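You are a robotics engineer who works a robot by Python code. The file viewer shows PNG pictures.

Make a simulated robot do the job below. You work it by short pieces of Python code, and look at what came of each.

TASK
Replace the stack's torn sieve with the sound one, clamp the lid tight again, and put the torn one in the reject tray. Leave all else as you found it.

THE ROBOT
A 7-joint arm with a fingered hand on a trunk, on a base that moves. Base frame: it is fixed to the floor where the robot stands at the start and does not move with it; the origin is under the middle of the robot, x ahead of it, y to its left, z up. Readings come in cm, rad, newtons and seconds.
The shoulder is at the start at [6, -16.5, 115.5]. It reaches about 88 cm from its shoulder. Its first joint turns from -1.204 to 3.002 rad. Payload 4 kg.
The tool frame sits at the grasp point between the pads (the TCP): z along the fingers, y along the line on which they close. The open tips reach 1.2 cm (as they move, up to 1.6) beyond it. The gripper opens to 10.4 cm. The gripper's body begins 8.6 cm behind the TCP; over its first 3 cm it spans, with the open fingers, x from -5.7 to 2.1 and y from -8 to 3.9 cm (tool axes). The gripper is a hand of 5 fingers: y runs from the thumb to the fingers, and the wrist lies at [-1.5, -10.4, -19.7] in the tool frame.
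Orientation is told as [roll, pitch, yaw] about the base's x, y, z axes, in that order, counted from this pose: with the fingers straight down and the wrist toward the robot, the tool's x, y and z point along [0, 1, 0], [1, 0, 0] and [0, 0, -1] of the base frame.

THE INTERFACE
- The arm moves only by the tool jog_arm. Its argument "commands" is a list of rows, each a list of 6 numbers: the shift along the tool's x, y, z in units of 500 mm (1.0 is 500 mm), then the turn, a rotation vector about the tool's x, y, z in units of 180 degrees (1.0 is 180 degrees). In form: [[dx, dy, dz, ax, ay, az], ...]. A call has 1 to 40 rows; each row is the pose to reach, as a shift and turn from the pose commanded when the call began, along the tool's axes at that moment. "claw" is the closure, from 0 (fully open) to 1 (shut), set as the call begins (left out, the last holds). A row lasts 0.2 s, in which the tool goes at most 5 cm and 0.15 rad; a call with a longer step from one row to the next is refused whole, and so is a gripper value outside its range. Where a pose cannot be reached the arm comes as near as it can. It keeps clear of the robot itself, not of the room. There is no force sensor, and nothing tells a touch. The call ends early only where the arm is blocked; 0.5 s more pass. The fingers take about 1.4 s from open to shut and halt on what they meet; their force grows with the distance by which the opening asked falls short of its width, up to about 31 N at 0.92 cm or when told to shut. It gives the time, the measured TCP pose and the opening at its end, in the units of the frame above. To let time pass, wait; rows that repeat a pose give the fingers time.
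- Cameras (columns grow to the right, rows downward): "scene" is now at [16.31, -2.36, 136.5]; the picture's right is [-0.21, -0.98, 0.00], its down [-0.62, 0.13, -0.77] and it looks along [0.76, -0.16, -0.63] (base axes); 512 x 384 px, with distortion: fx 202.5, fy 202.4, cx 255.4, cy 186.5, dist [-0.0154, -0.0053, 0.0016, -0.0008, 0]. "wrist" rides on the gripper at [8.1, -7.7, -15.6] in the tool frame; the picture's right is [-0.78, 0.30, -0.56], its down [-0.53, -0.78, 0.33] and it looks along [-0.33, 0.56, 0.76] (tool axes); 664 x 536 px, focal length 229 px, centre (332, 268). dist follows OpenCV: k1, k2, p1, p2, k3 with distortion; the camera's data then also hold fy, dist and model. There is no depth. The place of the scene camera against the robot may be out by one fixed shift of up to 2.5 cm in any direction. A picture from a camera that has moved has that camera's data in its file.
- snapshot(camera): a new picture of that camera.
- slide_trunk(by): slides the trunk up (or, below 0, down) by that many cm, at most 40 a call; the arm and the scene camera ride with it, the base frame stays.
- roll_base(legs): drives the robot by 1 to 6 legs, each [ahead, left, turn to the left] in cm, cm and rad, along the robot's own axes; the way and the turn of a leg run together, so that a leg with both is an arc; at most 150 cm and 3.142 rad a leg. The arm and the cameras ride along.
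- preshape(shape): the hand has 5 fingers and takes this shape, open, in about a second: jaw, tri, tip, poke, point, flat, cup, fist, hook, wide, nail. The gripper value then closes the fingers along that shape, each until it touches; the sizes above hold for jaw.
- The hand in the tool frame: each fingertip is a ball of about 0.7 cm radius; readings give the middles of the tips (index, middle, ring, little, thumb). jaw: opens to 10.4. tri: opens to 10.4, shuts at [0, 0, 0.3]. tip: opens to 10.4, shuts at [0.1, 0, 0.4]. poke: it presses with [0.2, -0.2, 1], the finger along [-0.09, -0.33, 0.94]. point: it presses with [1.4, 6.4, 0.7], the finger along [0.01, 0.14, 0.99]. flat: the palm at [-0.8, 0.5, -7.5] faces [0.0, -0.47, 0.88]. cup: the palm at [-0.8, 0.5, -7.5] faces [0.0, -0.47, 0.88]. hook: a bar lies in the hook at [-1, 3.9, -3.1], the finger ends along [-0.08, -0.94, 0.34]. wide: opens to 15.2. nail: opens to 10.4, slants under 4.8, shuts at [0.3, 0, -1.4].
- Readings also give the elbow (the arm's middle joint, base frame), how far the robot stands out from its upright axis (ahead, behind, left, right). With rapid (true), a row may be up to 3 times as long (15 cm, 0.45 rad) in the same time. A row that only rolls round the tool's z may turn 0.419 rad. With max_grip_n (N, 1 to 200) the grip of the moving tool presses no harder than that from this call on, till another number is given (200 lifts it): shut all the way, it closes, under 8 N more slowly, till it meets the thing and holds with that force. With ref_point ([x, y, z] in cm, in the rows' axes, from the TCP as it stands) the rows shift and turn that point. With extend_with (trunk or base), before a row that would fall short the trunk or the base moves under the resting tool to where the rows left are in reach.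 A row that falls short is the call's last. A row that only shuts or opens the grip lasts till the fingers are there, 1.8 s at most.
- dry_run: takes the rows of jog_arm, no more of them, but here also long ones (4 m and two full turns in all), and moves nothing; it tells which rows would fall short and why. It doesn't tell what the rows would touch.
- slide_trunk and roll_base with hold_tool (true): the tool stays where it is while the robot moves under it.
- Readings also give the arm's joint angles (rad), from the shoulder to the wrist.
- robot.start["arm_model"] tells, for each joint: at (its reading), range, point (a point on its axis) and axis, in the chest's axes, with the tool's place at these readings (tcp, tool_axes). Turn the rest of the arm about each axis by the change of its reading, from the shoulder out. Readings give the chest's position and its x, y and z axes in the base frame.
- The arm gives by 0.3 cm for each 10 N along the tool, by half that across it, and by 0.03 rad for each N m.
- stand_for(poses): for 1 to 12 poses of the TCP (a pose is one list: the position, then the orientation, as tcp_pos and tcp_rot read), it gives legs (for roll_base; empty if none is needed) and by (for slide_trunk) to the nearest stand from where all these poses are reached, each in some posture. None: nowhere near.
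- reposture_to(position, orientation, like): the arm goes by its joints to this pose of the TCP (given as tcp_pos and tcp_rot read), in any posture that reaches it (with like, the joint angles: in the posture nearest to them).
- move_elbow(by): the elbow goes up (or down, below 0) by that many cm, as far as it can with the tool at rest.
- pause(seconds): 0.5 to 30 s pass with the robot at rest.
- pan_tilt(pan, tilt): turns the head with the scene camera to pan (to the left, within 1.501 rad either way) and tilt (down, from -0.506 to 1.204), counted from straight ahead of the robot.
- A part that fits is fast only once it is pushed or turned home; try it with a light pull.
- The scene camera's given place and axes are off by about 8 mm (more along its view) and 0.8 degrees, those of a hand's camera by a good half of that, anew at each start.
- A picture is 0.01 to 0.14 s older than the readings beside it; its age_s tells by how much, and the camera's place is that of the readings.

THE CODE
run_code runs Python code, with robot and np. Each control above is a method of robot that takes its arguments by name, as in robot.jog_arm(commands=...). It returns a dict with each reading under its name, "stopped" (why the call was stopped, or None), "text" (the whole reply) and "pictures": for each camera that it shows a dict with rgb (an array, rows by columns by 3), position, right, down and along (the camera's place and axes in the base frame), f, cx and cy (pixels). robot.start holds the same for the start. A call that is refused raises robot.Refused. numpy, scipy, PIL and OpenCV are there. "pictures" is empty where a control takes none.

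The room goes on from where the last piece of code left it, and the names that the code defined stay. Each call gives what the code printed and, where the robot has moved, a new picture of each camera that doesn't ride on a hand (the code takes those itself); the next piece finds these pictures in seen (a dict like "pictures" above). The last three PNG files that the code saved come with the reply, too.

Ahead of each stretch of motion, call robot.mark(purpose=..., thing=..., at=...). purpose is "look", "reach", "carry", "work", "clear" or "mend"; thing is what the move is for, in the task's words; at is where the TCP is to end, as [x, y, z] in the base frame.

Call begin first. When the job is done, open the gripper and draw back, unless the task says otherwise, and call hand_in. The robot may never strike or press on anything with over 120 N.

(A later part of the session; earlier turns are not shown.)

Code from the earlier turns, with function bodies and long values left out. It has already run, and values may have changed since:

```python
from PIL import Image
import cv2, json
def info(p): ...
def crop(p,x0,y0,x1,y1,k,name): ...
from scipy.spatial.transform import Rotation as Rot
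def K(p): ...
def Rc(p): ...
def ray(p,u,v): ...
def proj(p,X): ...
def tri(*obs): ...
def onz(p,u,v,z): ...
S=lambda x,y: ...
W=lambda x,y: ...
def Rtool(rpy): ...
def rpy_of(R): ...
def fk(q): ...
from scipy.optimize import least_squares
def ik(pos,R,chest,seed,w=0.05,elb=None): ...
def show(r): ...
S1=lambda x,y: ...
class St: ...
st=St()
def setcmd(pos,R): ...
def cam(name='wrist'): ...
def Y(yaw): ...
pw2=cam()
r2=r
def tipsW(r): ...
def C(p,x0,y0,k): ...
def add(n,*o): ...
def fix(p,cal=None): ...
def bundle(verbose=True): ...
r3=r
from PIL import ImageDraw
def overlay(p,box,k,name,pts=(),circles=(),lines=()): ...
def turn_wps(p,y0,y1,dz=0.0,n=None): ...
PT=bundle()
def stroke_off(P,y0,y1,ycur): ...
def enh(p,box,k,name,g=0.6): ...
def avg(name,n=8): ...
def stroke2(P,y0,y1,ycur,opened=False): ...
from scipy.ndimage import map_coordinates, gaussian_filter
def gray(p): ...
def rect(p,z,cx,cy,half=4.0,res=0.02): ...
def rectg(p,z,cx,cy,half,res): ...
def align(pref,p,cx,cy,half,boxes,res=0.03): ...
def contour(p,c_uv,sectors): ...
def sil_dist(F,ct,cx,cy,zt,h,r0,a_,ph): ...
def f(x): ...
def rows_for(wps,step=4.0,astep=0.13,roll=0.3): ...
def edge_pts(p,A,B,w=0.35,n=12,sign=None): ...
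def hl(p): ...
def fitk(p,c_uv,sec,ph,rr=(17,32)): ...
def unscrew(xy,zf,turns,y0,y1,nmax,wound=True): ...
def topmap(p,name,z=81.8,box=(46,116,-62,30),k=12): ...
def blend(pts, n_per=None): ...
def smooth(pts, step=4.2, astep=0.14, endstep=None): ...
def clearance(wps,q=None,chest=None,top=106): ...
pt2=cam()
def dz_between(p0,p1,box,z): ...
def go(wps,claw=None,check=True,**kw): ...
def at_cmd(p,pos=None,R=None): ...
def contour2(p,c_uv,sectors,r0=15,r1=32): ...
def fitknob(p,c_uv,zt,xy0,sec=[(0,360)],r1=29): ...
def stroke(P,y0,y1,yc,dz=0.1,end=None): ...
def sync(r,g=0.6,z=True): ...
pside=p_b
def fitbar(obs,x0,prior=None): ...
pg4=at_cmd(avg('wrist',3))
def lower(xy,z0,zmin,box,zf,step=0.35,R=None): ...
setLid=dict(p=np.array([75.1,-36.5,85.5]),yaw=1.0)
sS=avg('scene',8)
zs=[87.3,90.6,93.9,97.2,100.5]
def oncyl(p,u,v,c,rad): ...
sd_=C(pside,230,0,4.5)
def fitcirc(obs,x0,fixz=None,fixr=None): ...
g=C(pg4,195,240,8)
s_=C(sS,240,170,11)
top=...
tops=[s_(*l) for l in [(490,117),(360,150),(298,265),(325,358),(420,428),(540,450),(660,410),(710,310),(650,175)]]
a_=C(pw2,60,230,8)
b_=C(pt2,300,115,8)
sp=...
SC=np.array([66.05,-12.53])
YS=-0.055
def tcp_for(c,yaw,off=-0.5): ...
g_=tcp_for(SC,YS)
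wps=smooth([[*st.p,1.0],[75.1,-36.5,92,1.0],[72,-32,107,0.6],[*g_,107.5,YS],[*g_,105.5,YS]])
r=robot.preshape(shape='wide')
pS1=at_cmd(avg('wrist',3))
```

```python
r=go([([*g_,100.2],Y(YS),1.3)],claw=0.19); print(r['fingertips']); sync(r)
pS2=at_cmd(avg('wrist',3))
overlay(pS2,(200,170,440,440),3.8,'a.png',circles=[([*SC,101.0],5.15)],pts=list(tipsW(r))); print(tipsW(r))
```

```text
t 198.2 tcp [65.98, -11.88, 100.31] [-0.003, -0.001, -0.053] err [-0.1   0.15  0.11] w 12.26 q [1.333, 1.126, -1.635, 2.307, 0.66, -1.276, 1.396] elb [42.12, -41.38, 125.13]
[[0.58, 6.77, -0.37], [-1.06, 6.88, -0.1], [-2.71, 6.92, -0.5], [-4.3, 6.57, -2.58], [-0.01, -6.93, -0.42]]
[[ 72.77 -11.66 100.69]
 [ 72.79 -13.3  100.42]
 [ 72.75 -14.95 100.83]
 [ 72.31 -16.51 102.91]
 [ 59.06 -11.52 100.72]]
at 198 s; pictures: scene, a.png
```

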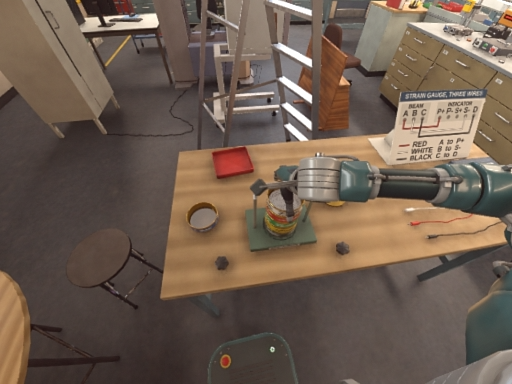

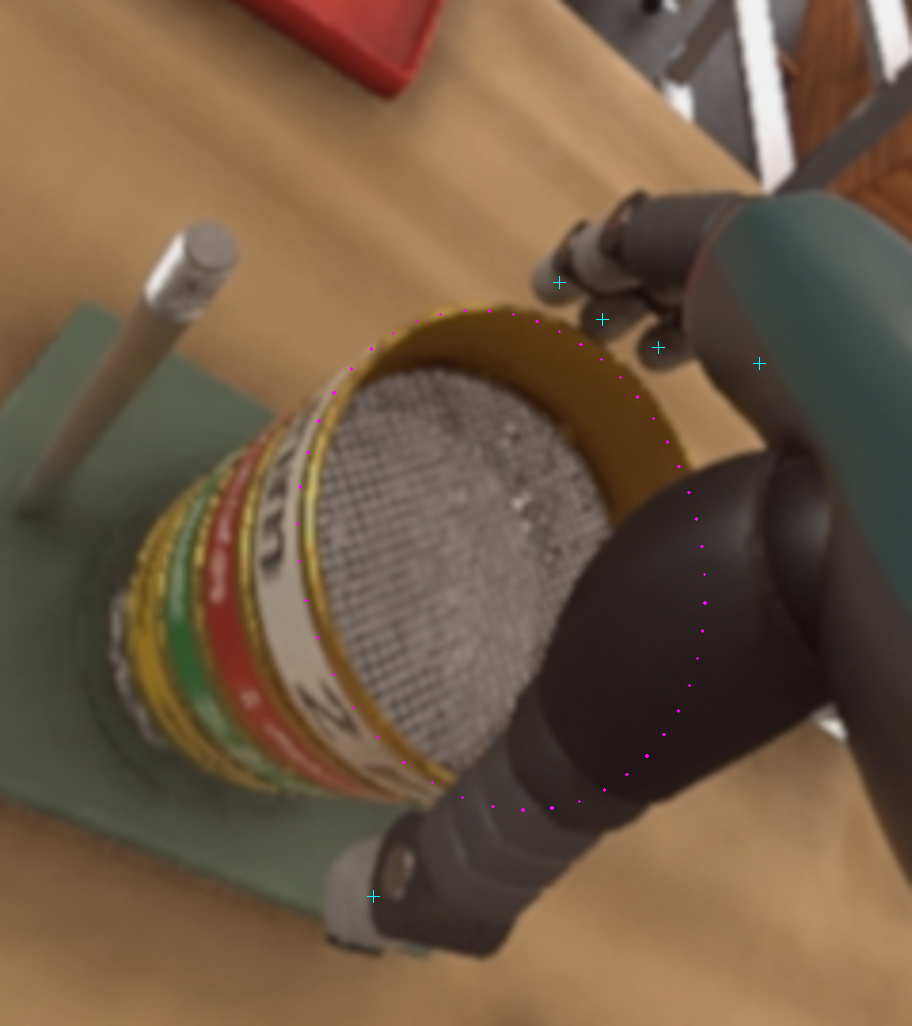

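```python
def rimfit(p,c0,rad=5.12,arcs=None,w=0.45,tilt=False,fixz=False,show=None,it=3,n0=(0,0)):
    # follow the bright brass bead of a rim; c0: guess of its centre (base frame); arcs in degrees (base frame)
    F=fix(p); im=p['rgb'].astype(float); g=gaussian_filter(0.5*im[...,0]+0.5*im[...,1]-0.35*im[...,2],0.4)
    x=np.r_[c0,n0].astype(float); an=np.radians(np.concatenate([np.arange(a_,b_,3.0) for a_,b_ in arcs]))
    for k in range(it):
        Rn=Rot.from_rotvec([x[3],x[4],0]).as_matrix(); U=[]
        for a_ in an:
            ss=np.arange(-w,w,0.02); Pn=x[:3]+np.c_[(rad+ss)*np.cos(a_),(rad+ss)*np.sin(a_),0*ss]@Rn.T
            uv=proj(F,Pn); v=map_coordinates(g,[uv[:,1],uv[:,0]],order=3); v2=-np.gradient(np.gradient(gaussian_filter(v,3)))
            U.append(uv[3+np.argmax(v2[3:-3])])
        D=np.array([ray(F,u,v)[1] for u,v in U]); o=F['position']
        def f(y):
            n=Rot.from_rotvec([y[3],y[4],0]).as_matrix()[:,2]; Pn=o+D*(((y[:3]-o)@n)/(D@n))[:,None]
            return np.r_[np.linalg.norm(Pn-y[:3],axis=1)-rad,(0.05 if tilt else 100)*(y[3:]-n0),(100 if fixz else 0)*(y[2]-c0[2])]
        s_=least_squares(f,x,loss='cauchy',f_scale=0.03); x=s_.x; w=max(0.25,w*0.7)
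    if show:
        U=np.array(U); x0_,y0_=(U.min(0)-25).astype(int); x1_,y1_=(U.max(0)+25).astype(int); k=5
        I=Image.fromarray(p['rgb']).crop((x0_,y0_,x1_,y1_)).resize(((x1_-x0_)*k,(y1_-y0_)*k),Image.BICUBIC); d=ImageDraw.Draw(I)
        for u,v in (U+.5-[x0_,y0_])*k: d.ellipse([u-1.5,v-1.5,u+1.5,v+1.5],fill=(0,255,255))
        t=np.linspace(0,6.283,90); Rn=Rot.from_rotvec([x[3],x[4],0]).as_matrix()
        for u,v in (proj(F,x[:3]+np.c_[rad*np.cos(t),rad*np.sin(t),0*t]@Rn.T)+.5-[x0_,y0_])*k: d.ellipse([u-1,v-1,u+1,v+1],fill=(255,0,255))
        I.save(show)
    return x,round(float(np.median(abs(s_.fun[:-3]))),3)
print(rimfit(pS1,[*SC,101.05],arcs=[(-110,190)],show='a.png'))
print(rimfit(pS2,[*SC,101.2],arcs=[(-50,165)],show='b.png'))
print(rimfit(pS2,[*SC,101.1],arcs=[(-50,165)],fixz=True))
print(st.p)
```

```text
(array([ 66.1 , -12.54, 101.32,  -0.  ,  -0.  ]), 0.032)
(array([ 65.94, -12.54, 101.61,  -0.  ,  -0.  ]), 0.036)
(array([ 66.51, -12.78, 101.1 ,  -0.  ,  -0.  ]), 0.069)
[ 66.02 -11.94 100.27]
at 198 s; pictures: a.png, b.png
```

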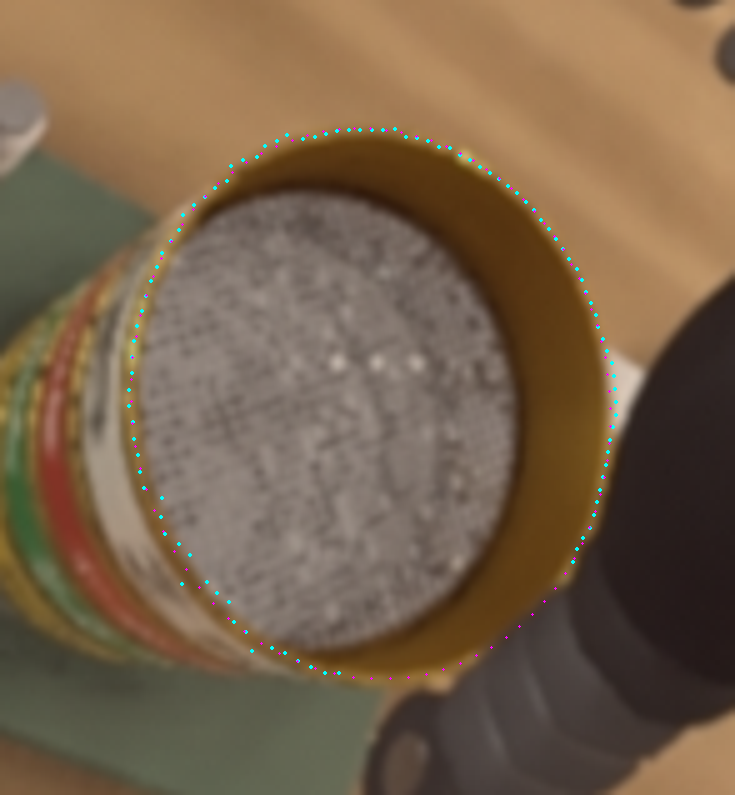

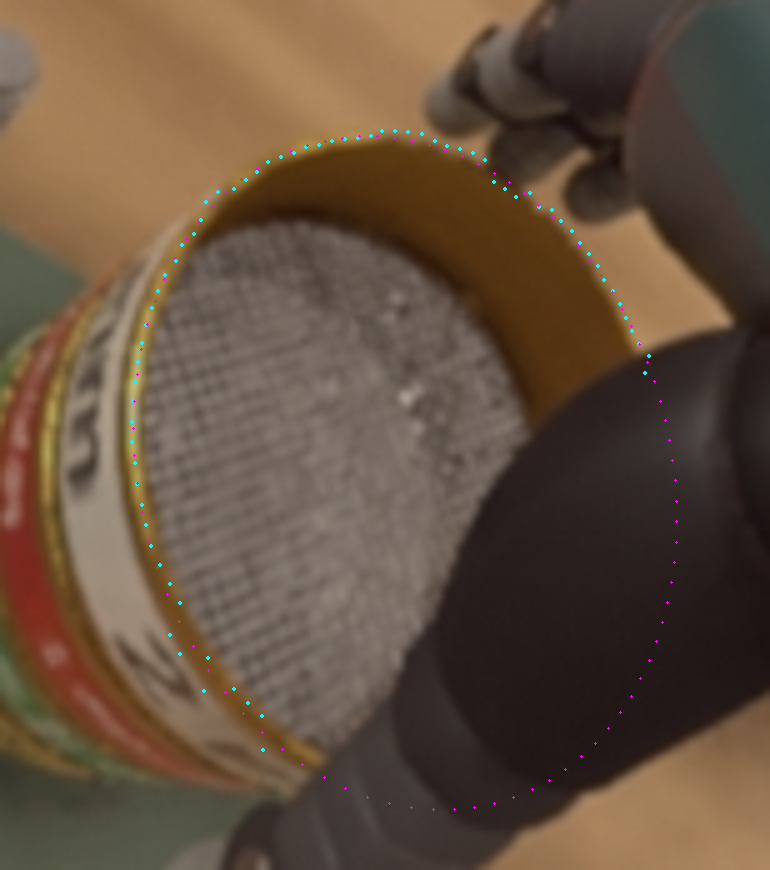

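```python
SC=np.array([66.12,-12.6]); g_=tcp_for(SC,YS,-0.15)
go([([*g_,99.9],Y(YS))],check=False)
r=go([(st.p,None)],claw=0.38,max_grip_n=15); print(r['fingertips']); pW0=at_cmd(avg('wrist',4)); rW0=r; PW=st.p.copy()
robot.mark(purpose='carry',thing='top sieve',at=[58,-43,84.8])
r=go([([*g_,101.3],None,0.35)],check=False); print(r['fingertips']); pW1=at_cmd(avg('wrist',4))
crop(pW0,200,200,440,440,3.8,'a.png'); crop(pW1,200,200,440,440,3.8,'b.png')
```

```text
t 199.3 tcp [65.96, -12.37, 99.87] [-0.003, -0.003, -0.063] err [-0.17  0.08 -0.03] w 12.26 q [1.325, 1.136, -1.637, 2.299, 0.653, -1.264, 1.396] elb [41.73, -41.36, 124.72]
t 200.7 tcp [66.03, -12.35, 100.26] [0.004, 0.002, -0.058] err [-0.1   0.1   0.36] w 9.85 q [1.333, 1.14, -1.63, 2.299, 0.674, -1.262, 1.386] elb [41.69, -41.53, 124.96]
[[0.64, 6.02, 0.17], [-1.12, 5.59, 0.4], [-2.66, 5.31, -0.03], [-4.27, 5.29, -1.71], [0.02, -6.14, -0.14]]
t 202.0 tcp [65.93, -12.5, 101.16] [0.003, 0.004, -0.06] err [-0.2  -0.05 -0.14] w 9.69 q [1.349, 1.15, -1.614, 2.311, 0.703, -1.276, 1.372] elb [41.52, -41.69, 124.98]
[[0.59, 5.54, 0.39], [-1.09, 5.46, 0.45], [-2.66, 5.07, -0.04], [-4.17, 4.77, -1.56], [0.08, -5.72, 0.2]]
at 202 s; pictures: scene, a.png, b.png
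```

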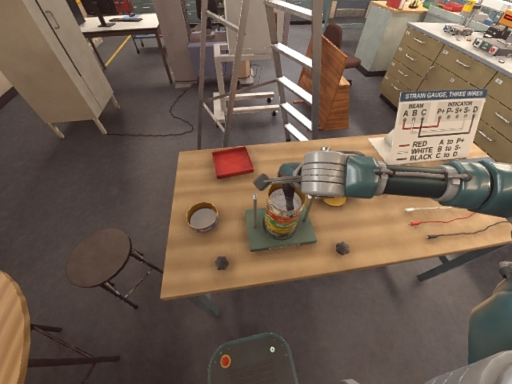

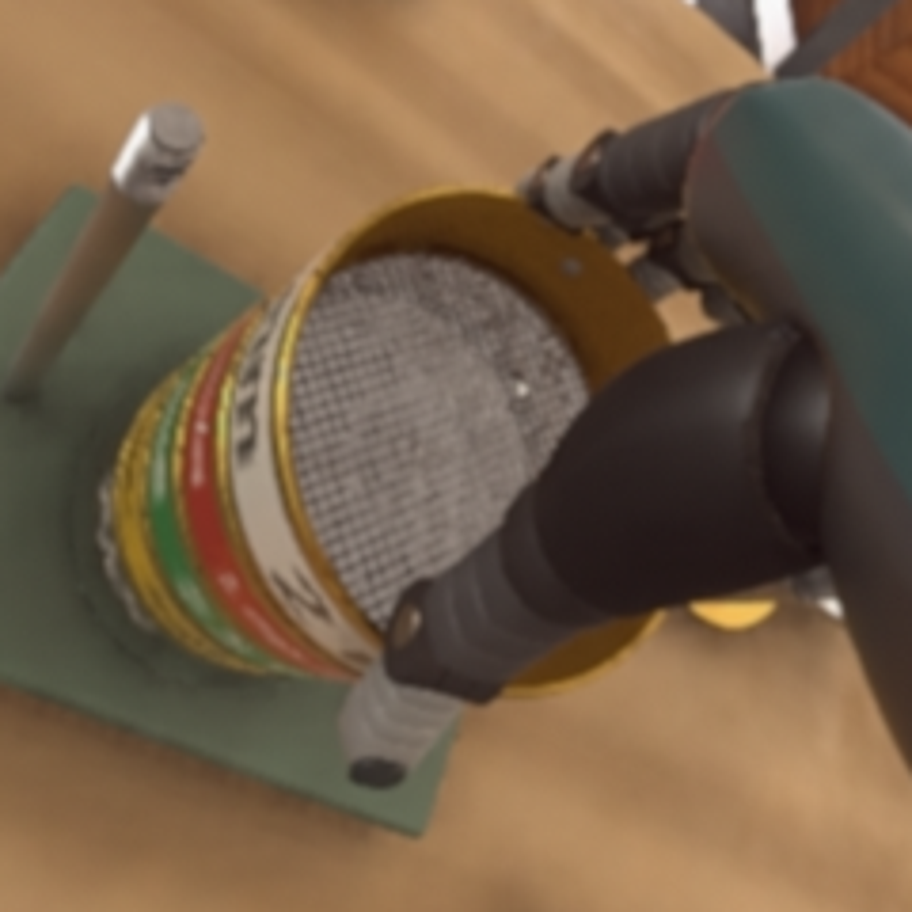

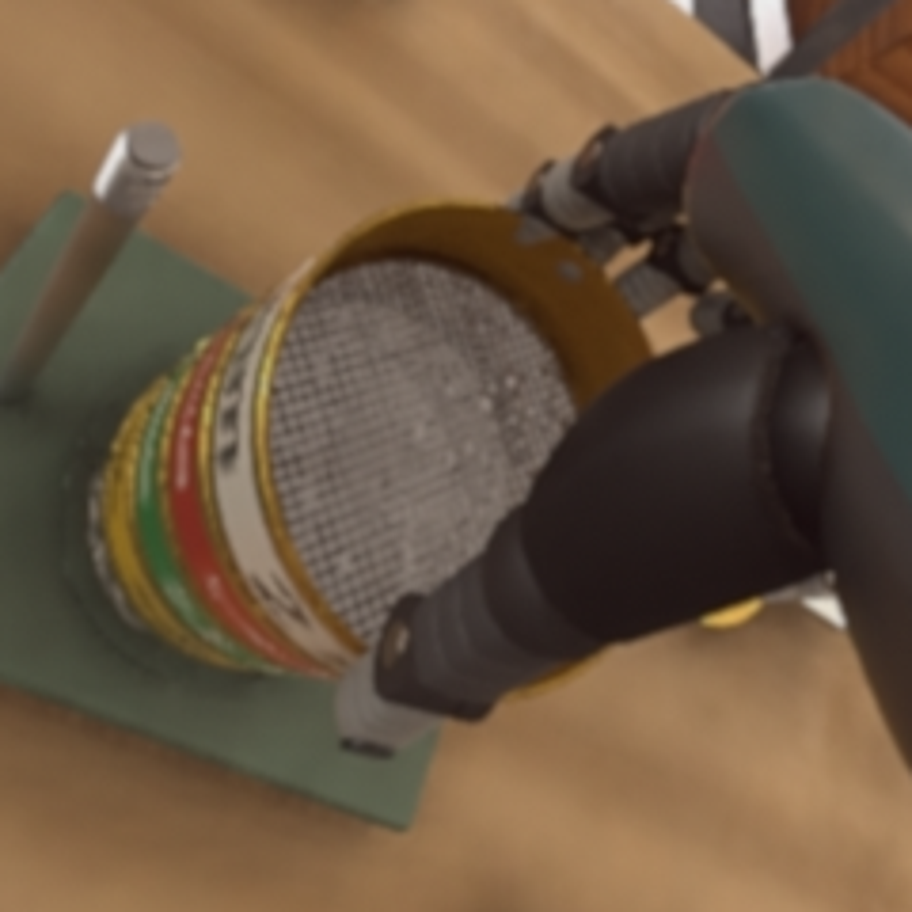

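```python
def at_read(p,r): return at_cmd(p,r['tcp_pos'],Rtool(r['tcp_rot']))
rW1=st.r
for p,r_ in ((pW0,rW0),(pW1,rW1)):
    print(rimfit(at_read(p,r_),[*SC,101.1],rad=5.2,arcs=[(-50,-20),(15,150)]),rimfit(at_read(p,r_),[*SC,101.1],rad=5.2,arcs=[(-50,-20),(15,150)],tilt=True))
    print(tipsW(r_))
sW=avg('scene',8); enh(sW,(250,165,325,245),12,'a.png',0.8)
enh(pW1,(270,330,370,410),10,'b.png'); enh(pW1,(320,225,410,300),11,'c.png')
```

```text
(array([ 65.83, -12.62, 101.37,  -0.  ,   0.  ]), 0.013) (array([ 66.23, -12.78, 100.76,  -0.03,  -0.03]), 0.013)
[[ 72.08 -12.06 100.08]
 [ 71.54 -13.79  99.84]
 [ 71.18 -15.31 100.27]
 [ 71.07 -16.93 101.94]
 [ 59.9  -11.97 100.41]]
(array([ 65.57, -12.68, 101.74,  -0.  ,  -0.  ]), 0.028) (array([ 66.04, -12.9 , 100.88,  -0.04,  -0.07]), 0.013)
[[ 71.49 -12.24 100.75]
 [ 71.31 -13.91 100.68]
 [ 70.83 -15.46 101.17]
 [ 70.45 -16.95 102.69]
 [ 60.22 -12.08 100.98]]
at 202 s; pictures: a.png, b.png, c.png
```

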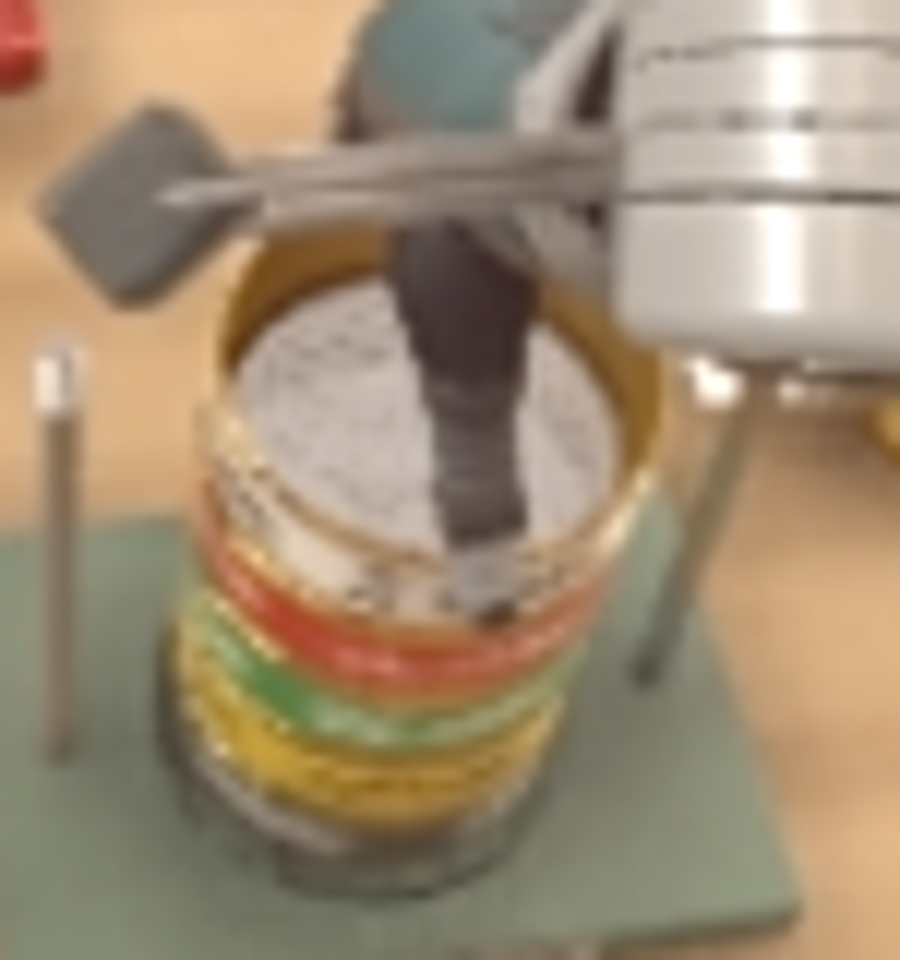

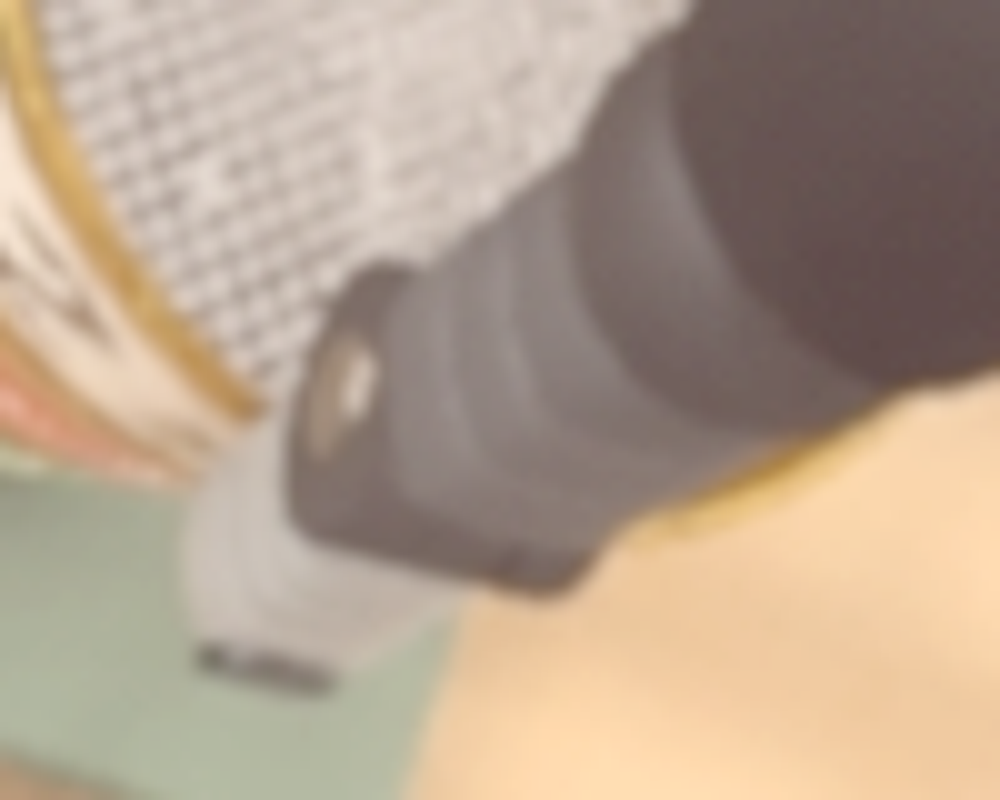

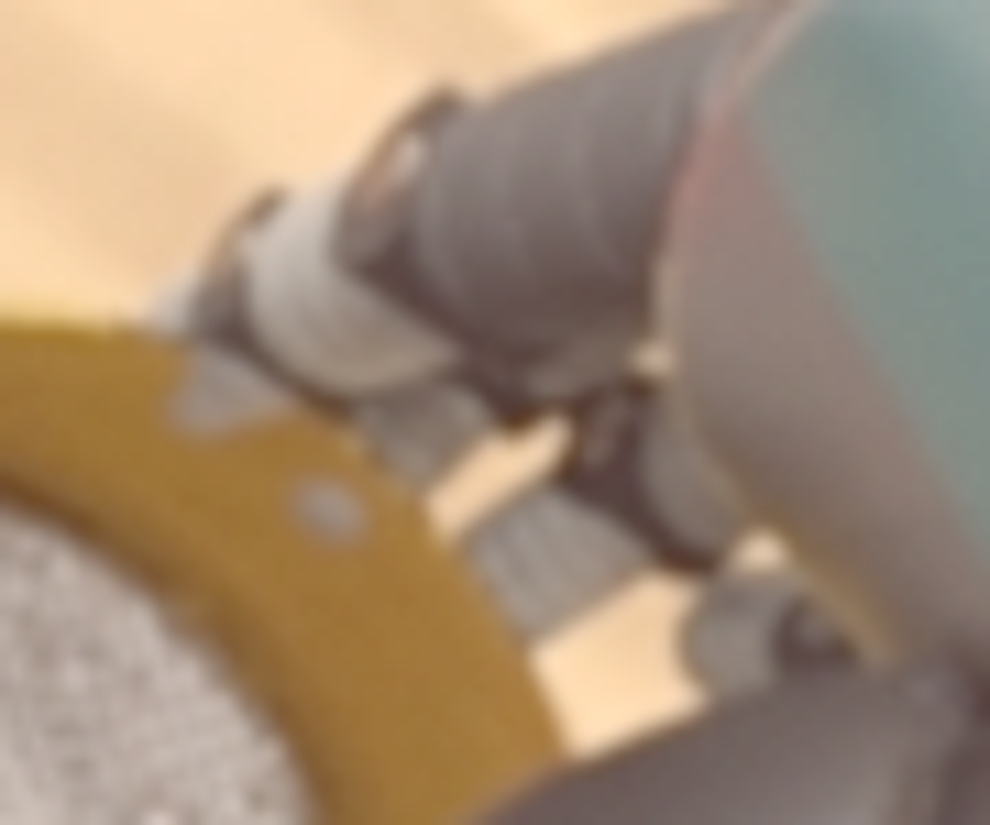

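```python
ptool=fix(at_cmd(pW1,[0,0,0],np.eye(3)))
def onx(u,v,x):
    o,d=ray(ptool,u,v); return (o+d*(x-o[0])/d[0])
for n,uv,tip in [('W0',(200+407/3.8,200+622/3.8),rW0['fingertips'][4]),('W1',(200+398/3.8,200+643/3.8),rW1['fingertips'][4]),('10.2',(490/1.6,595/1.6),r2['fingertips'][4]),('12.3',(200+400/3.8,170+872/3.8),[0,-6.93,-0.42]),('5.8',(255+455/8,250+870/8),r3['fingertips'][4])]:
    for x in (0.85,):
        P=onx(uv[0]-.5,uv[1]-.5,x); d=np.array(tip)-P; print('thumb',n,P,tip,'len',np.hypot(d[1],d[2]).round(2),'outward slant',np.degrees(np.arctan2(-d[1],d[2])).round())
for n,uv,uv2,tip in [('W1',(320+235/11,225+260/11),(320+392/11,225+180/11),rW1['fingertips'][0]),('5.8',(255+632/8,250+55/8),None,r3['fingertips'][0])]:
    P=onx(uv[0]-.5,uv[1]-.5,tip[0]+0.75); d=np.array(tip)-P; print('index',n,P,tip,'len',np.hypot(d[1],d[2]).round(2),'outward slant',np.degrees(np.arctan2(d[1],d[2])).round())
    if uv2: print(onx(uv2[0]-.5,uv2[1]-.5,tip[0]+0.8))
crop(pw2,270,330,370,420,9,'a.png'); crop(pw2,320,215,410,290,10,'b.png')
```

```text
thumb W0 [ 0.85 -4.67 -1.26] [0.02, -6.14, -0.14] len 1.85 outward slant 53.0
thumb W1 [ 0.85 -5.02 -1.2 ] [0.08, -5.72, 0.2] len 1.57 outward slant 27.0
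thumb 10.2 [ 0.85 -5.18 -1.53] [0.03, -5.96, 0.23] len 1.93 outward slant 24.0
thumb 12.3 [ 0.85 -6.66 -2.54] [0, -6.93, -0.42] len 2.14 outward slant 7.0
thumb 5.8 [ 0.85 -4.36 -1.67] [-0.02, -3.6, 0.25] len 2.07 outward slant -22.0
index W1 [ 1.34  5.29 -1.02] [0.59, 5.54, 0.39] len 1.43 outward slant 10.0
[ 1.39  4.85 -3.23]
index 5.8 [ 1.71  4.04 -1.01] [0.96, 3.69, 0.48] len 1.53 outward slant -13.0
at 202 s; pictures: a.png, b.png
```

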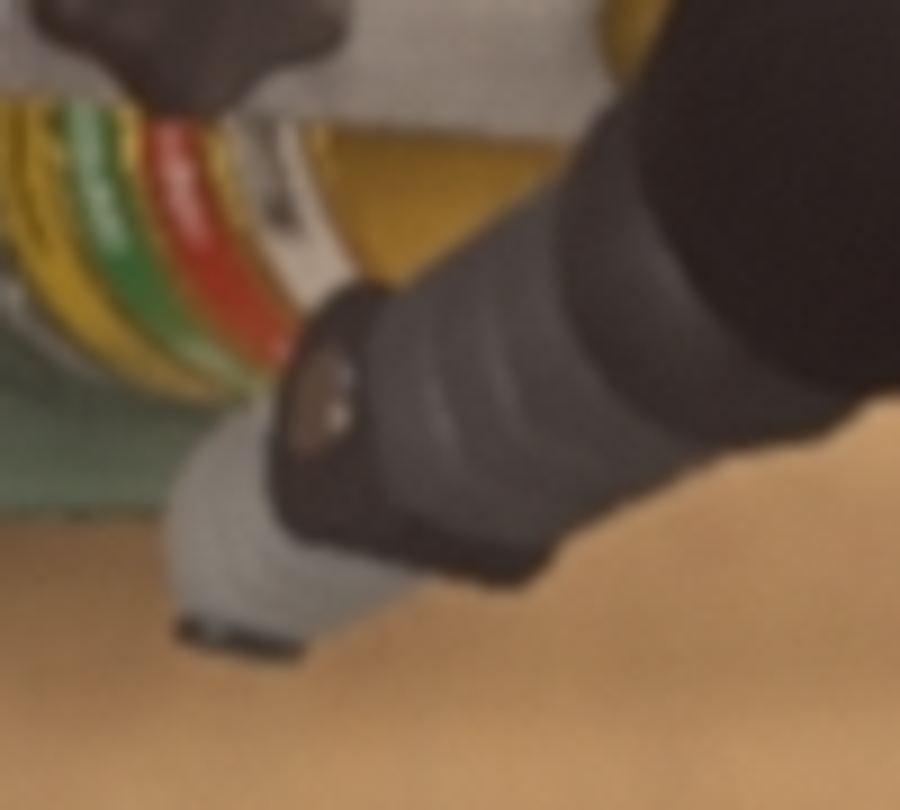

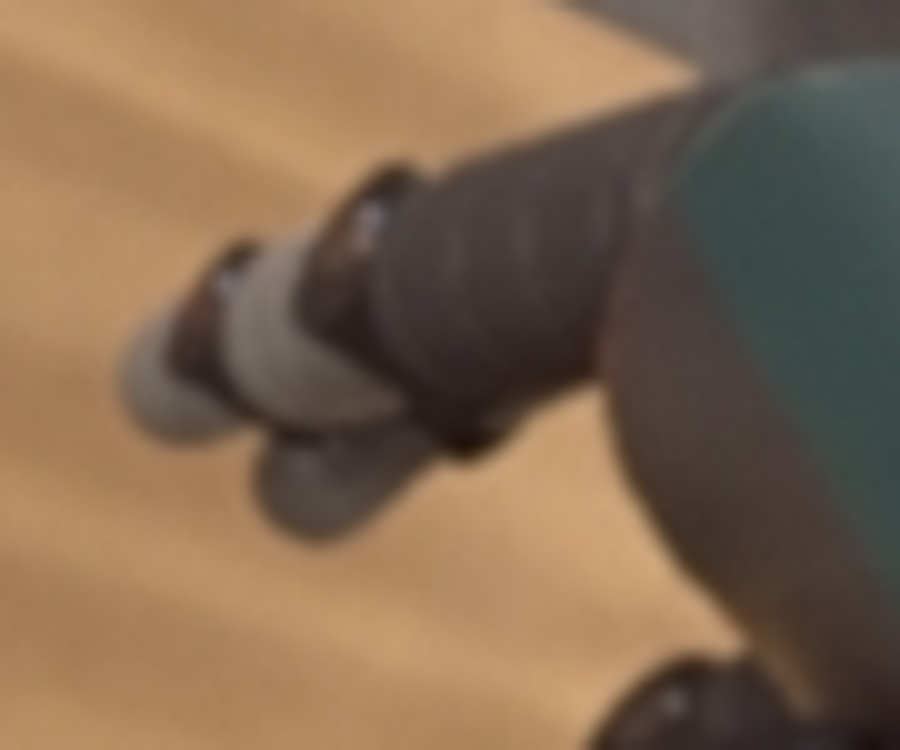

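```python
def tcp2(c,yaw,ox,oy): return np.array(c)-(Y(yaw)@[ox,oy,0])[:2]
robot.mark(purpose='mend',thing='top sieve',at=[67,-12,99.5])
go([([*g_,100.8],None,0.5)],check=False,quiet=True)
r=go([(st.p,None)],claw=0.06,check=False); print(r['fingertips']); sync(r)
pW2=at_cmd(avg('wrist',3)); print(rimfit(pW2,[*SC,101.1],rad=5.2,arcs=[(-50,-20),(15,150)],tilt=True))
SC=np.array([66.05,-12.6]); g_=tcp2(SC,YS,-0.65,-1.0)
r=go([([*g_,99.5],Y(YS),0.8)],check=False); sync(r,0.5); pW3=at_cmd(avg('wrist',3))
r=go([(st.p,None)],claw=1.0,max_grip_n=16); print(r['fingertips']); pW0=at_cmd(avg('wrist',4)); rW0=r; PW=st.p.copy(); print(tipsW(r))
crop(pW3,200,200,440,440,3.8,'a.png'); crop(pW0,200,200,440,440,3.8,'b.png')
```

```text
t 204.4 tcp [65.95, -12.61, 100.73] [0.003, 0.004, -0.06] err [-0.18 -0.16 -0.07] w 14.37 q [1.337, 1.148, -1.618, 2.309, 0.684, -1.269, 1.379] elb [41.31, -41.44, 125.19]
[[0.52, 7.84, -0.98], [-1.05, 7.8, -0.9], [-2.78, 7.8, -1.34], [-4.51, 7.38, -3.41], [0.03, -7.87, -1.11]]
(array([ 66.35, -12.93, 100.58,  -0.03,  -0.08]), 0.013)
t 205.3 tcp [67.09, -11.86, 99.49] [0.003, 0.004, -0.06] err [ 0.01  0.15 -0.01] w 14.31 q [1.36, 1.107, -1.667, 2.262, 0.67, -1.248, 1.4] elb [42.64, -40.87, 124.72]
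t 208.2 tcp [67.11, -11.9, 99.57] [0.003, 0.006, -0.06] err [0.02 0.03 0.07] w 10.66 q [1.36, 1.107, -1.665, 2.264, 0.675, -1.248, 1.396] elb [42.86, -41.03, 124.9]
[[0.6, 4.49, 0.44], [-1.05, 4.75, 0.43], [-2.87, 4.38, 0.01], [-4.18, 4.25, -1.16], [0.17, -7.18, -0.54]]
[[ 71.63 -11.57  99.1 ]
 [ 71.79 -13.23  99.11]
 [ 71.31 -15.03  99.53]
 [ 71.11 -16.33 100.69]
 [ 59.96 -11.3  100.15]]
at 208 s; pictures: scene, a.png, b.png
```

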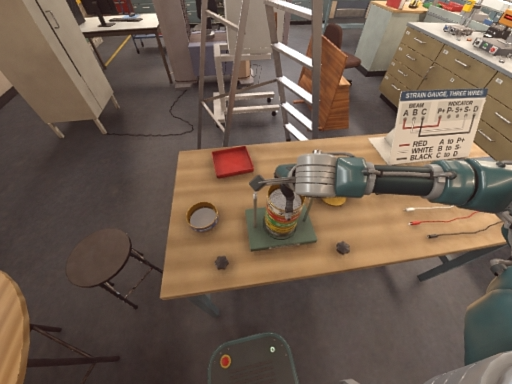

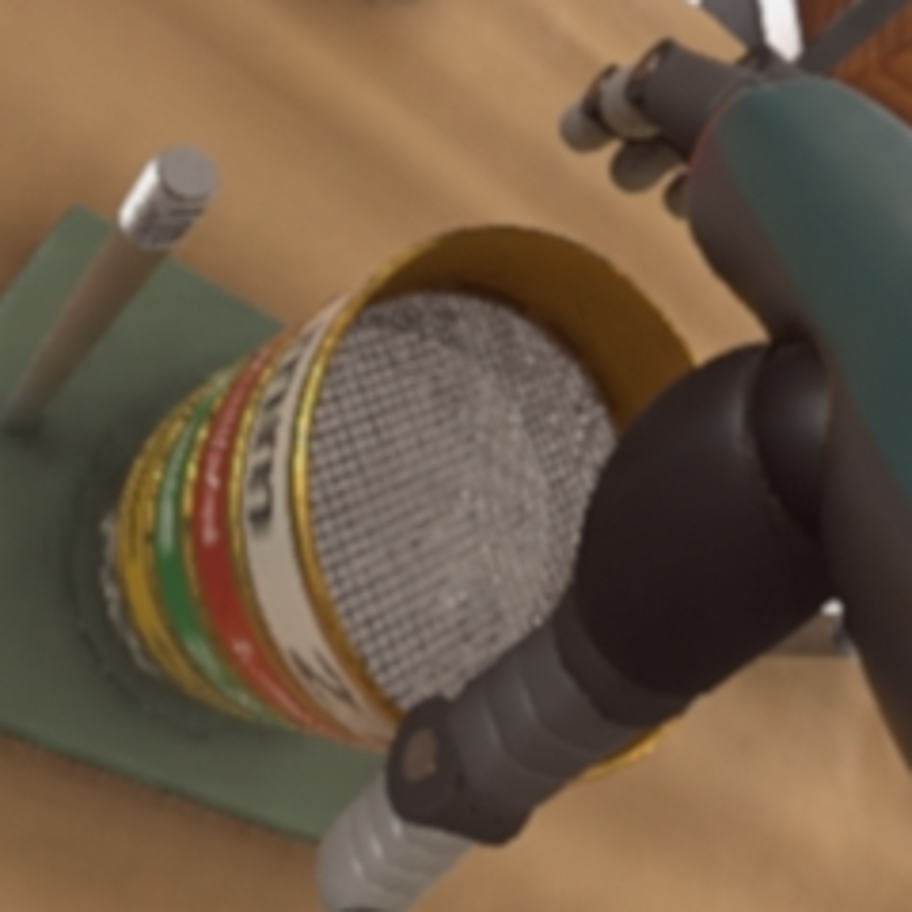

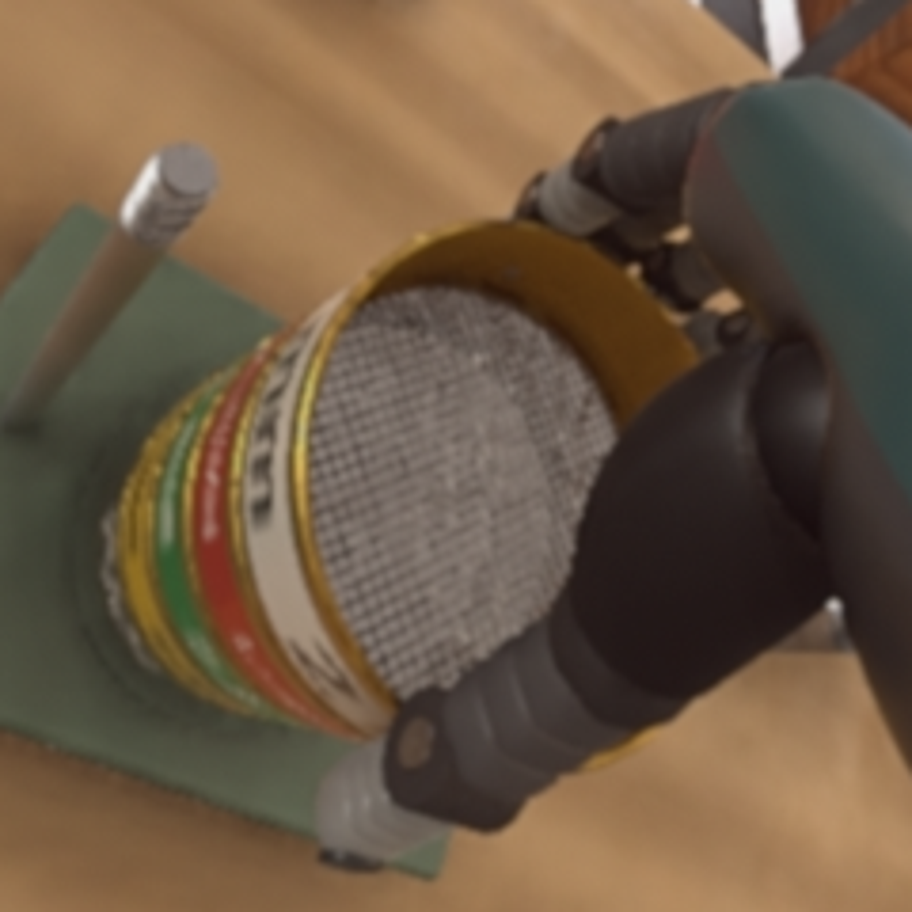

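```python
def inhand(p,c0=(-0.65,-1.0,-1.5),show=None,tilt=False):
    # rim centre in a frame with the tool at the origin, yaw 0 (x ahead = tool y, y left = tool x)
    q=at_cmd(p,[0,0,0],Y(0))
    return rimfit(q,[c0[1],c0[0],-c0[2]],rad=5.2,arcs=[(-45,-20),(18,150)],tilt=tilt,show=show)
robot.mark(purpose='carry',thing='top sieve',at=[59,-43,84.4])
r=go([(PW+[0,0,1.1],None,0.3)],check=False); print(r['fingertips']); pW1=at_cmd(avg('wrist',4))
print(inhand(pW3),inhand(pW0),inhand(pW1)); print(inhand(pW0,tilt=True),inhand(pW1,tilt=True))
crop(pW1,200,200,440,440,3.8,'b.png')
```

```text
t 209.4 tcp [66.95, -11.79, 100.62] [0.003, 0.002, -0.06] err [-0.14  0.14  0.03] w 10.45 q [1.375, 1.112, -1.651, 2.276, 0.698, -1.265, 1.389] elb [42.78, -41.03, 125.28]
[[0.57, 4.3, 0.38], [-1.11, 4.59, 0.41], [-2.7, 4.32, 0.0], [-4.21, 4.08, -1.3], [0.01, -7.36, -0.66]]
(array([-1.14, -0.8 ,  1.87,  0.  , -0.  ]), 0.028) (array([-1.1 , -0.85,  1.73, -0.  , -0.  ]), 0.03) (array([-1.1 , -0.97,  1.65, -0.  , -0.  ]), 0.016)
(array([-0.74, -1.03,  1.11, -0.02, -0.05]), 0.013) (array([-0.57, -1.24,  0.71, -0.02, -0.08]), 0.012)
at 209 s; pictures: scene, b.png
```

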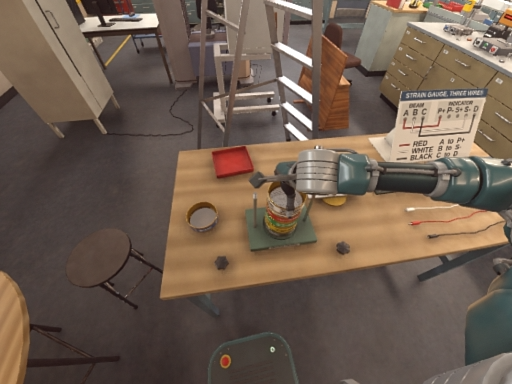

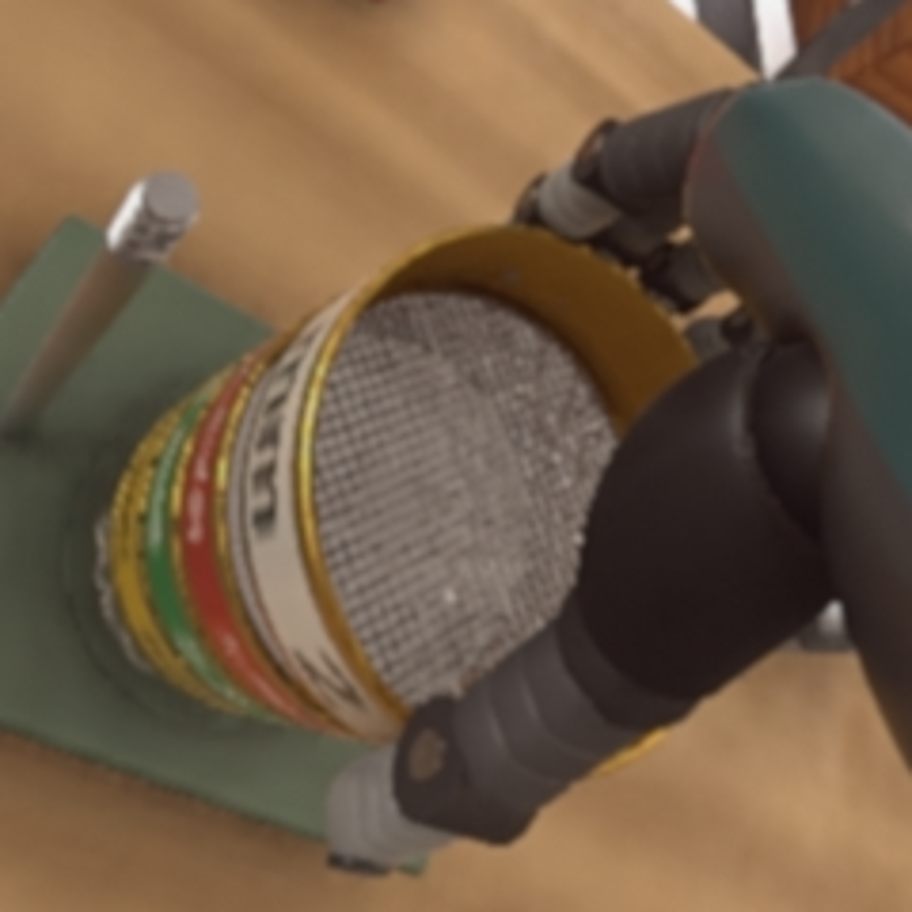

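```python
r=go([(PW+[0,0,2.4],None,0.45)],check=False); print(r['fingertips']); pW2=at_cmd(avg('wrist',4))
def flow(p0,p1,box):
    g0=cv2.cvtColor(p0['rgb'],cv2.COLOR_RGB2GRAY);g1=cv2.cvtColor(p1['rgb'],cv2.COLOR_RGB2GRAY)
    m=np.zeros_like(g0);m[box[1]:box[3],box[0]:box[2]]=255
    pts=cv2.goodFeaturesToTrack(g0,20,0.05,3,mask=m); q,ok,_=cv2.calcOpticalFlowPyrLK(g0,g1,pts,None,winSize=(9,9),maxLevel=1)
    return np.median((q-pts)[ok[:,0]==1,0],0)
print(inhand(pW2),flow(pW1,pW2,(266,300,276,342)),flow(pW1,pW2,(282,368,296,386)))
crop(pW2,200,200,440,440,3.8,'b.png')
```

```text
t 210.4 tcp [66.93, -12.06, 101.87] [0.003, 0.002, -0.06] err [-0.16 -0.13 -0.03] w 10.42 q [1.4, 1.122, -1.63, 2.288, 0.738, -1.283, 1.37] elb [42.57, -41.02, 125.66]
[[0.57, 4.3, 0.38], [-1.11, 4.48, 0.38], [-2.72, 4.2, -0.03], [-4.21, 4.08, -1.3], [0.05, -7.34, -0.69]]
(array([-1.16, -0.92,  1.65, -0.  ,  0.  ]), 0.019) [-0.84  0.05] [-1.74 -0.46]
at 210 s; pictures: scene, b.png
```

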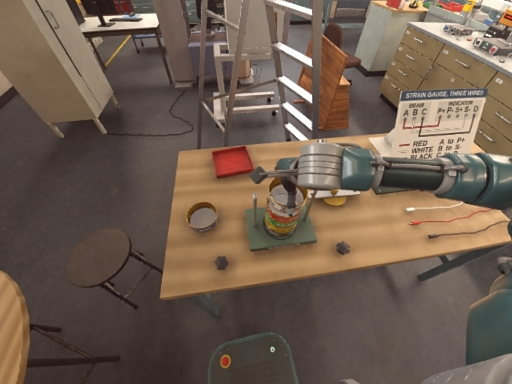

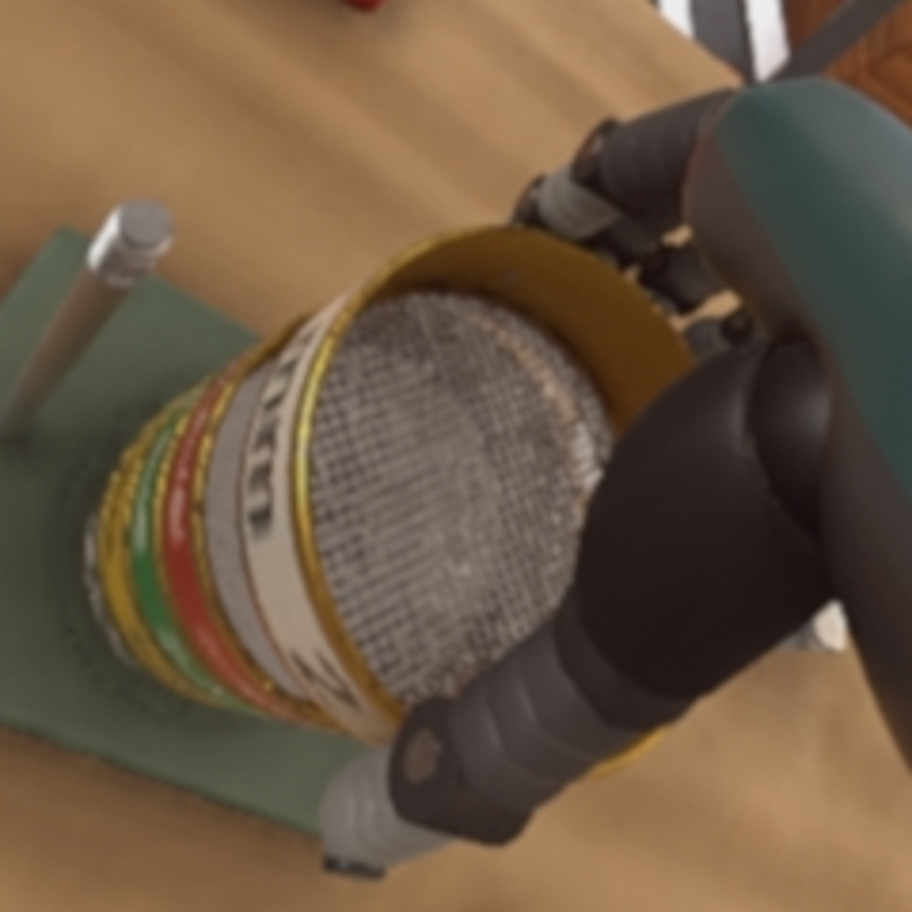

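```python
r=go([([PW[0],PW[1],107.3],None,1.4)],check=False); pW4=at_cmd(avg('wrist',3)); h=inhand(pW4); print(r['fingertips'],h,flow(pW2,pW4,(266,300,276,342)),flow(pW2,pW4,(282,368,296,386)))
crop(pW4,180,200,440,440,3.8,'b.png')
if h[0][2]>1.45 and np.abs(flow(pW2,pW4,(266,300,276,342))).max()<1.0:
    TW=np.array([59.5,-42.5])
    wps=smooth([[*st.p,YS],[63,-30,107.3,YS],[*TW,102,YS],[*TW,88,YS]],step=3.3)+[([*TW,85.4],Y(YS),1.0)]; clearance(wps,top=104)
    r=go(wps,astep=0.15); sync(r); p_a=at_cmd(avg('wrist',3)); print(r['fingertips'],inhand(p_a))
    overlay(p_a,(0,0,664,536),1.6,'a.png')
```

```text
t 211.6 tcp [67.28, -12.05, 107.4] [0.003, 0.002, -0.06] err [ 0.19 -0.12  0.1 ] w 10.41 q [1.496, 1.133, -1.539, 2.311, 0.904, -1.367, 1.304] elb [41.94, -41.29, 127.51]
[[0.57, 4.3, 0.38], [-1.11, 4.48, 0.38], [-2.72, 4.2, -0.03], [-4.21, 4.08, -1.3], [0.05, -7.34, -0.69]] (array([-1.14, -0.93,  1.59, -0.  ,  0.  ]), 0.027) [-0.22  0.24] [-0.    0.11]
min axis distance 18.7 at 13 ik err 0.01 joint margin 0.19 end q [ 1.32  1.61 -2.1   1.74  0.72 -0.22  0.88] elbow [ 26.19 -45.75 127.55]
t 215.5 tcp [59.78, -42.52, 85.37] [-0.001, -0.002, -0.047] err [ 0.28 -0.02 -0.03] w 10.27 q [1.26, 1.616, -2.03, 1.751, 0.726, -0.23, 0.867] elb [26.22, -45.34, 127.51]
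[[0.57, 4.3, 0.38], [-1.11, 4.48, 0.38], [-2.72, 4.2, -0.03], [-4.21, 4.08, -1.3], [0.11, -7.23, -0.67]] (array([-1.12, -0.91,  1.55, -0.  , -0.  ]), 0.03)
at 215 s; pictures: scene, b.png, a.png
```

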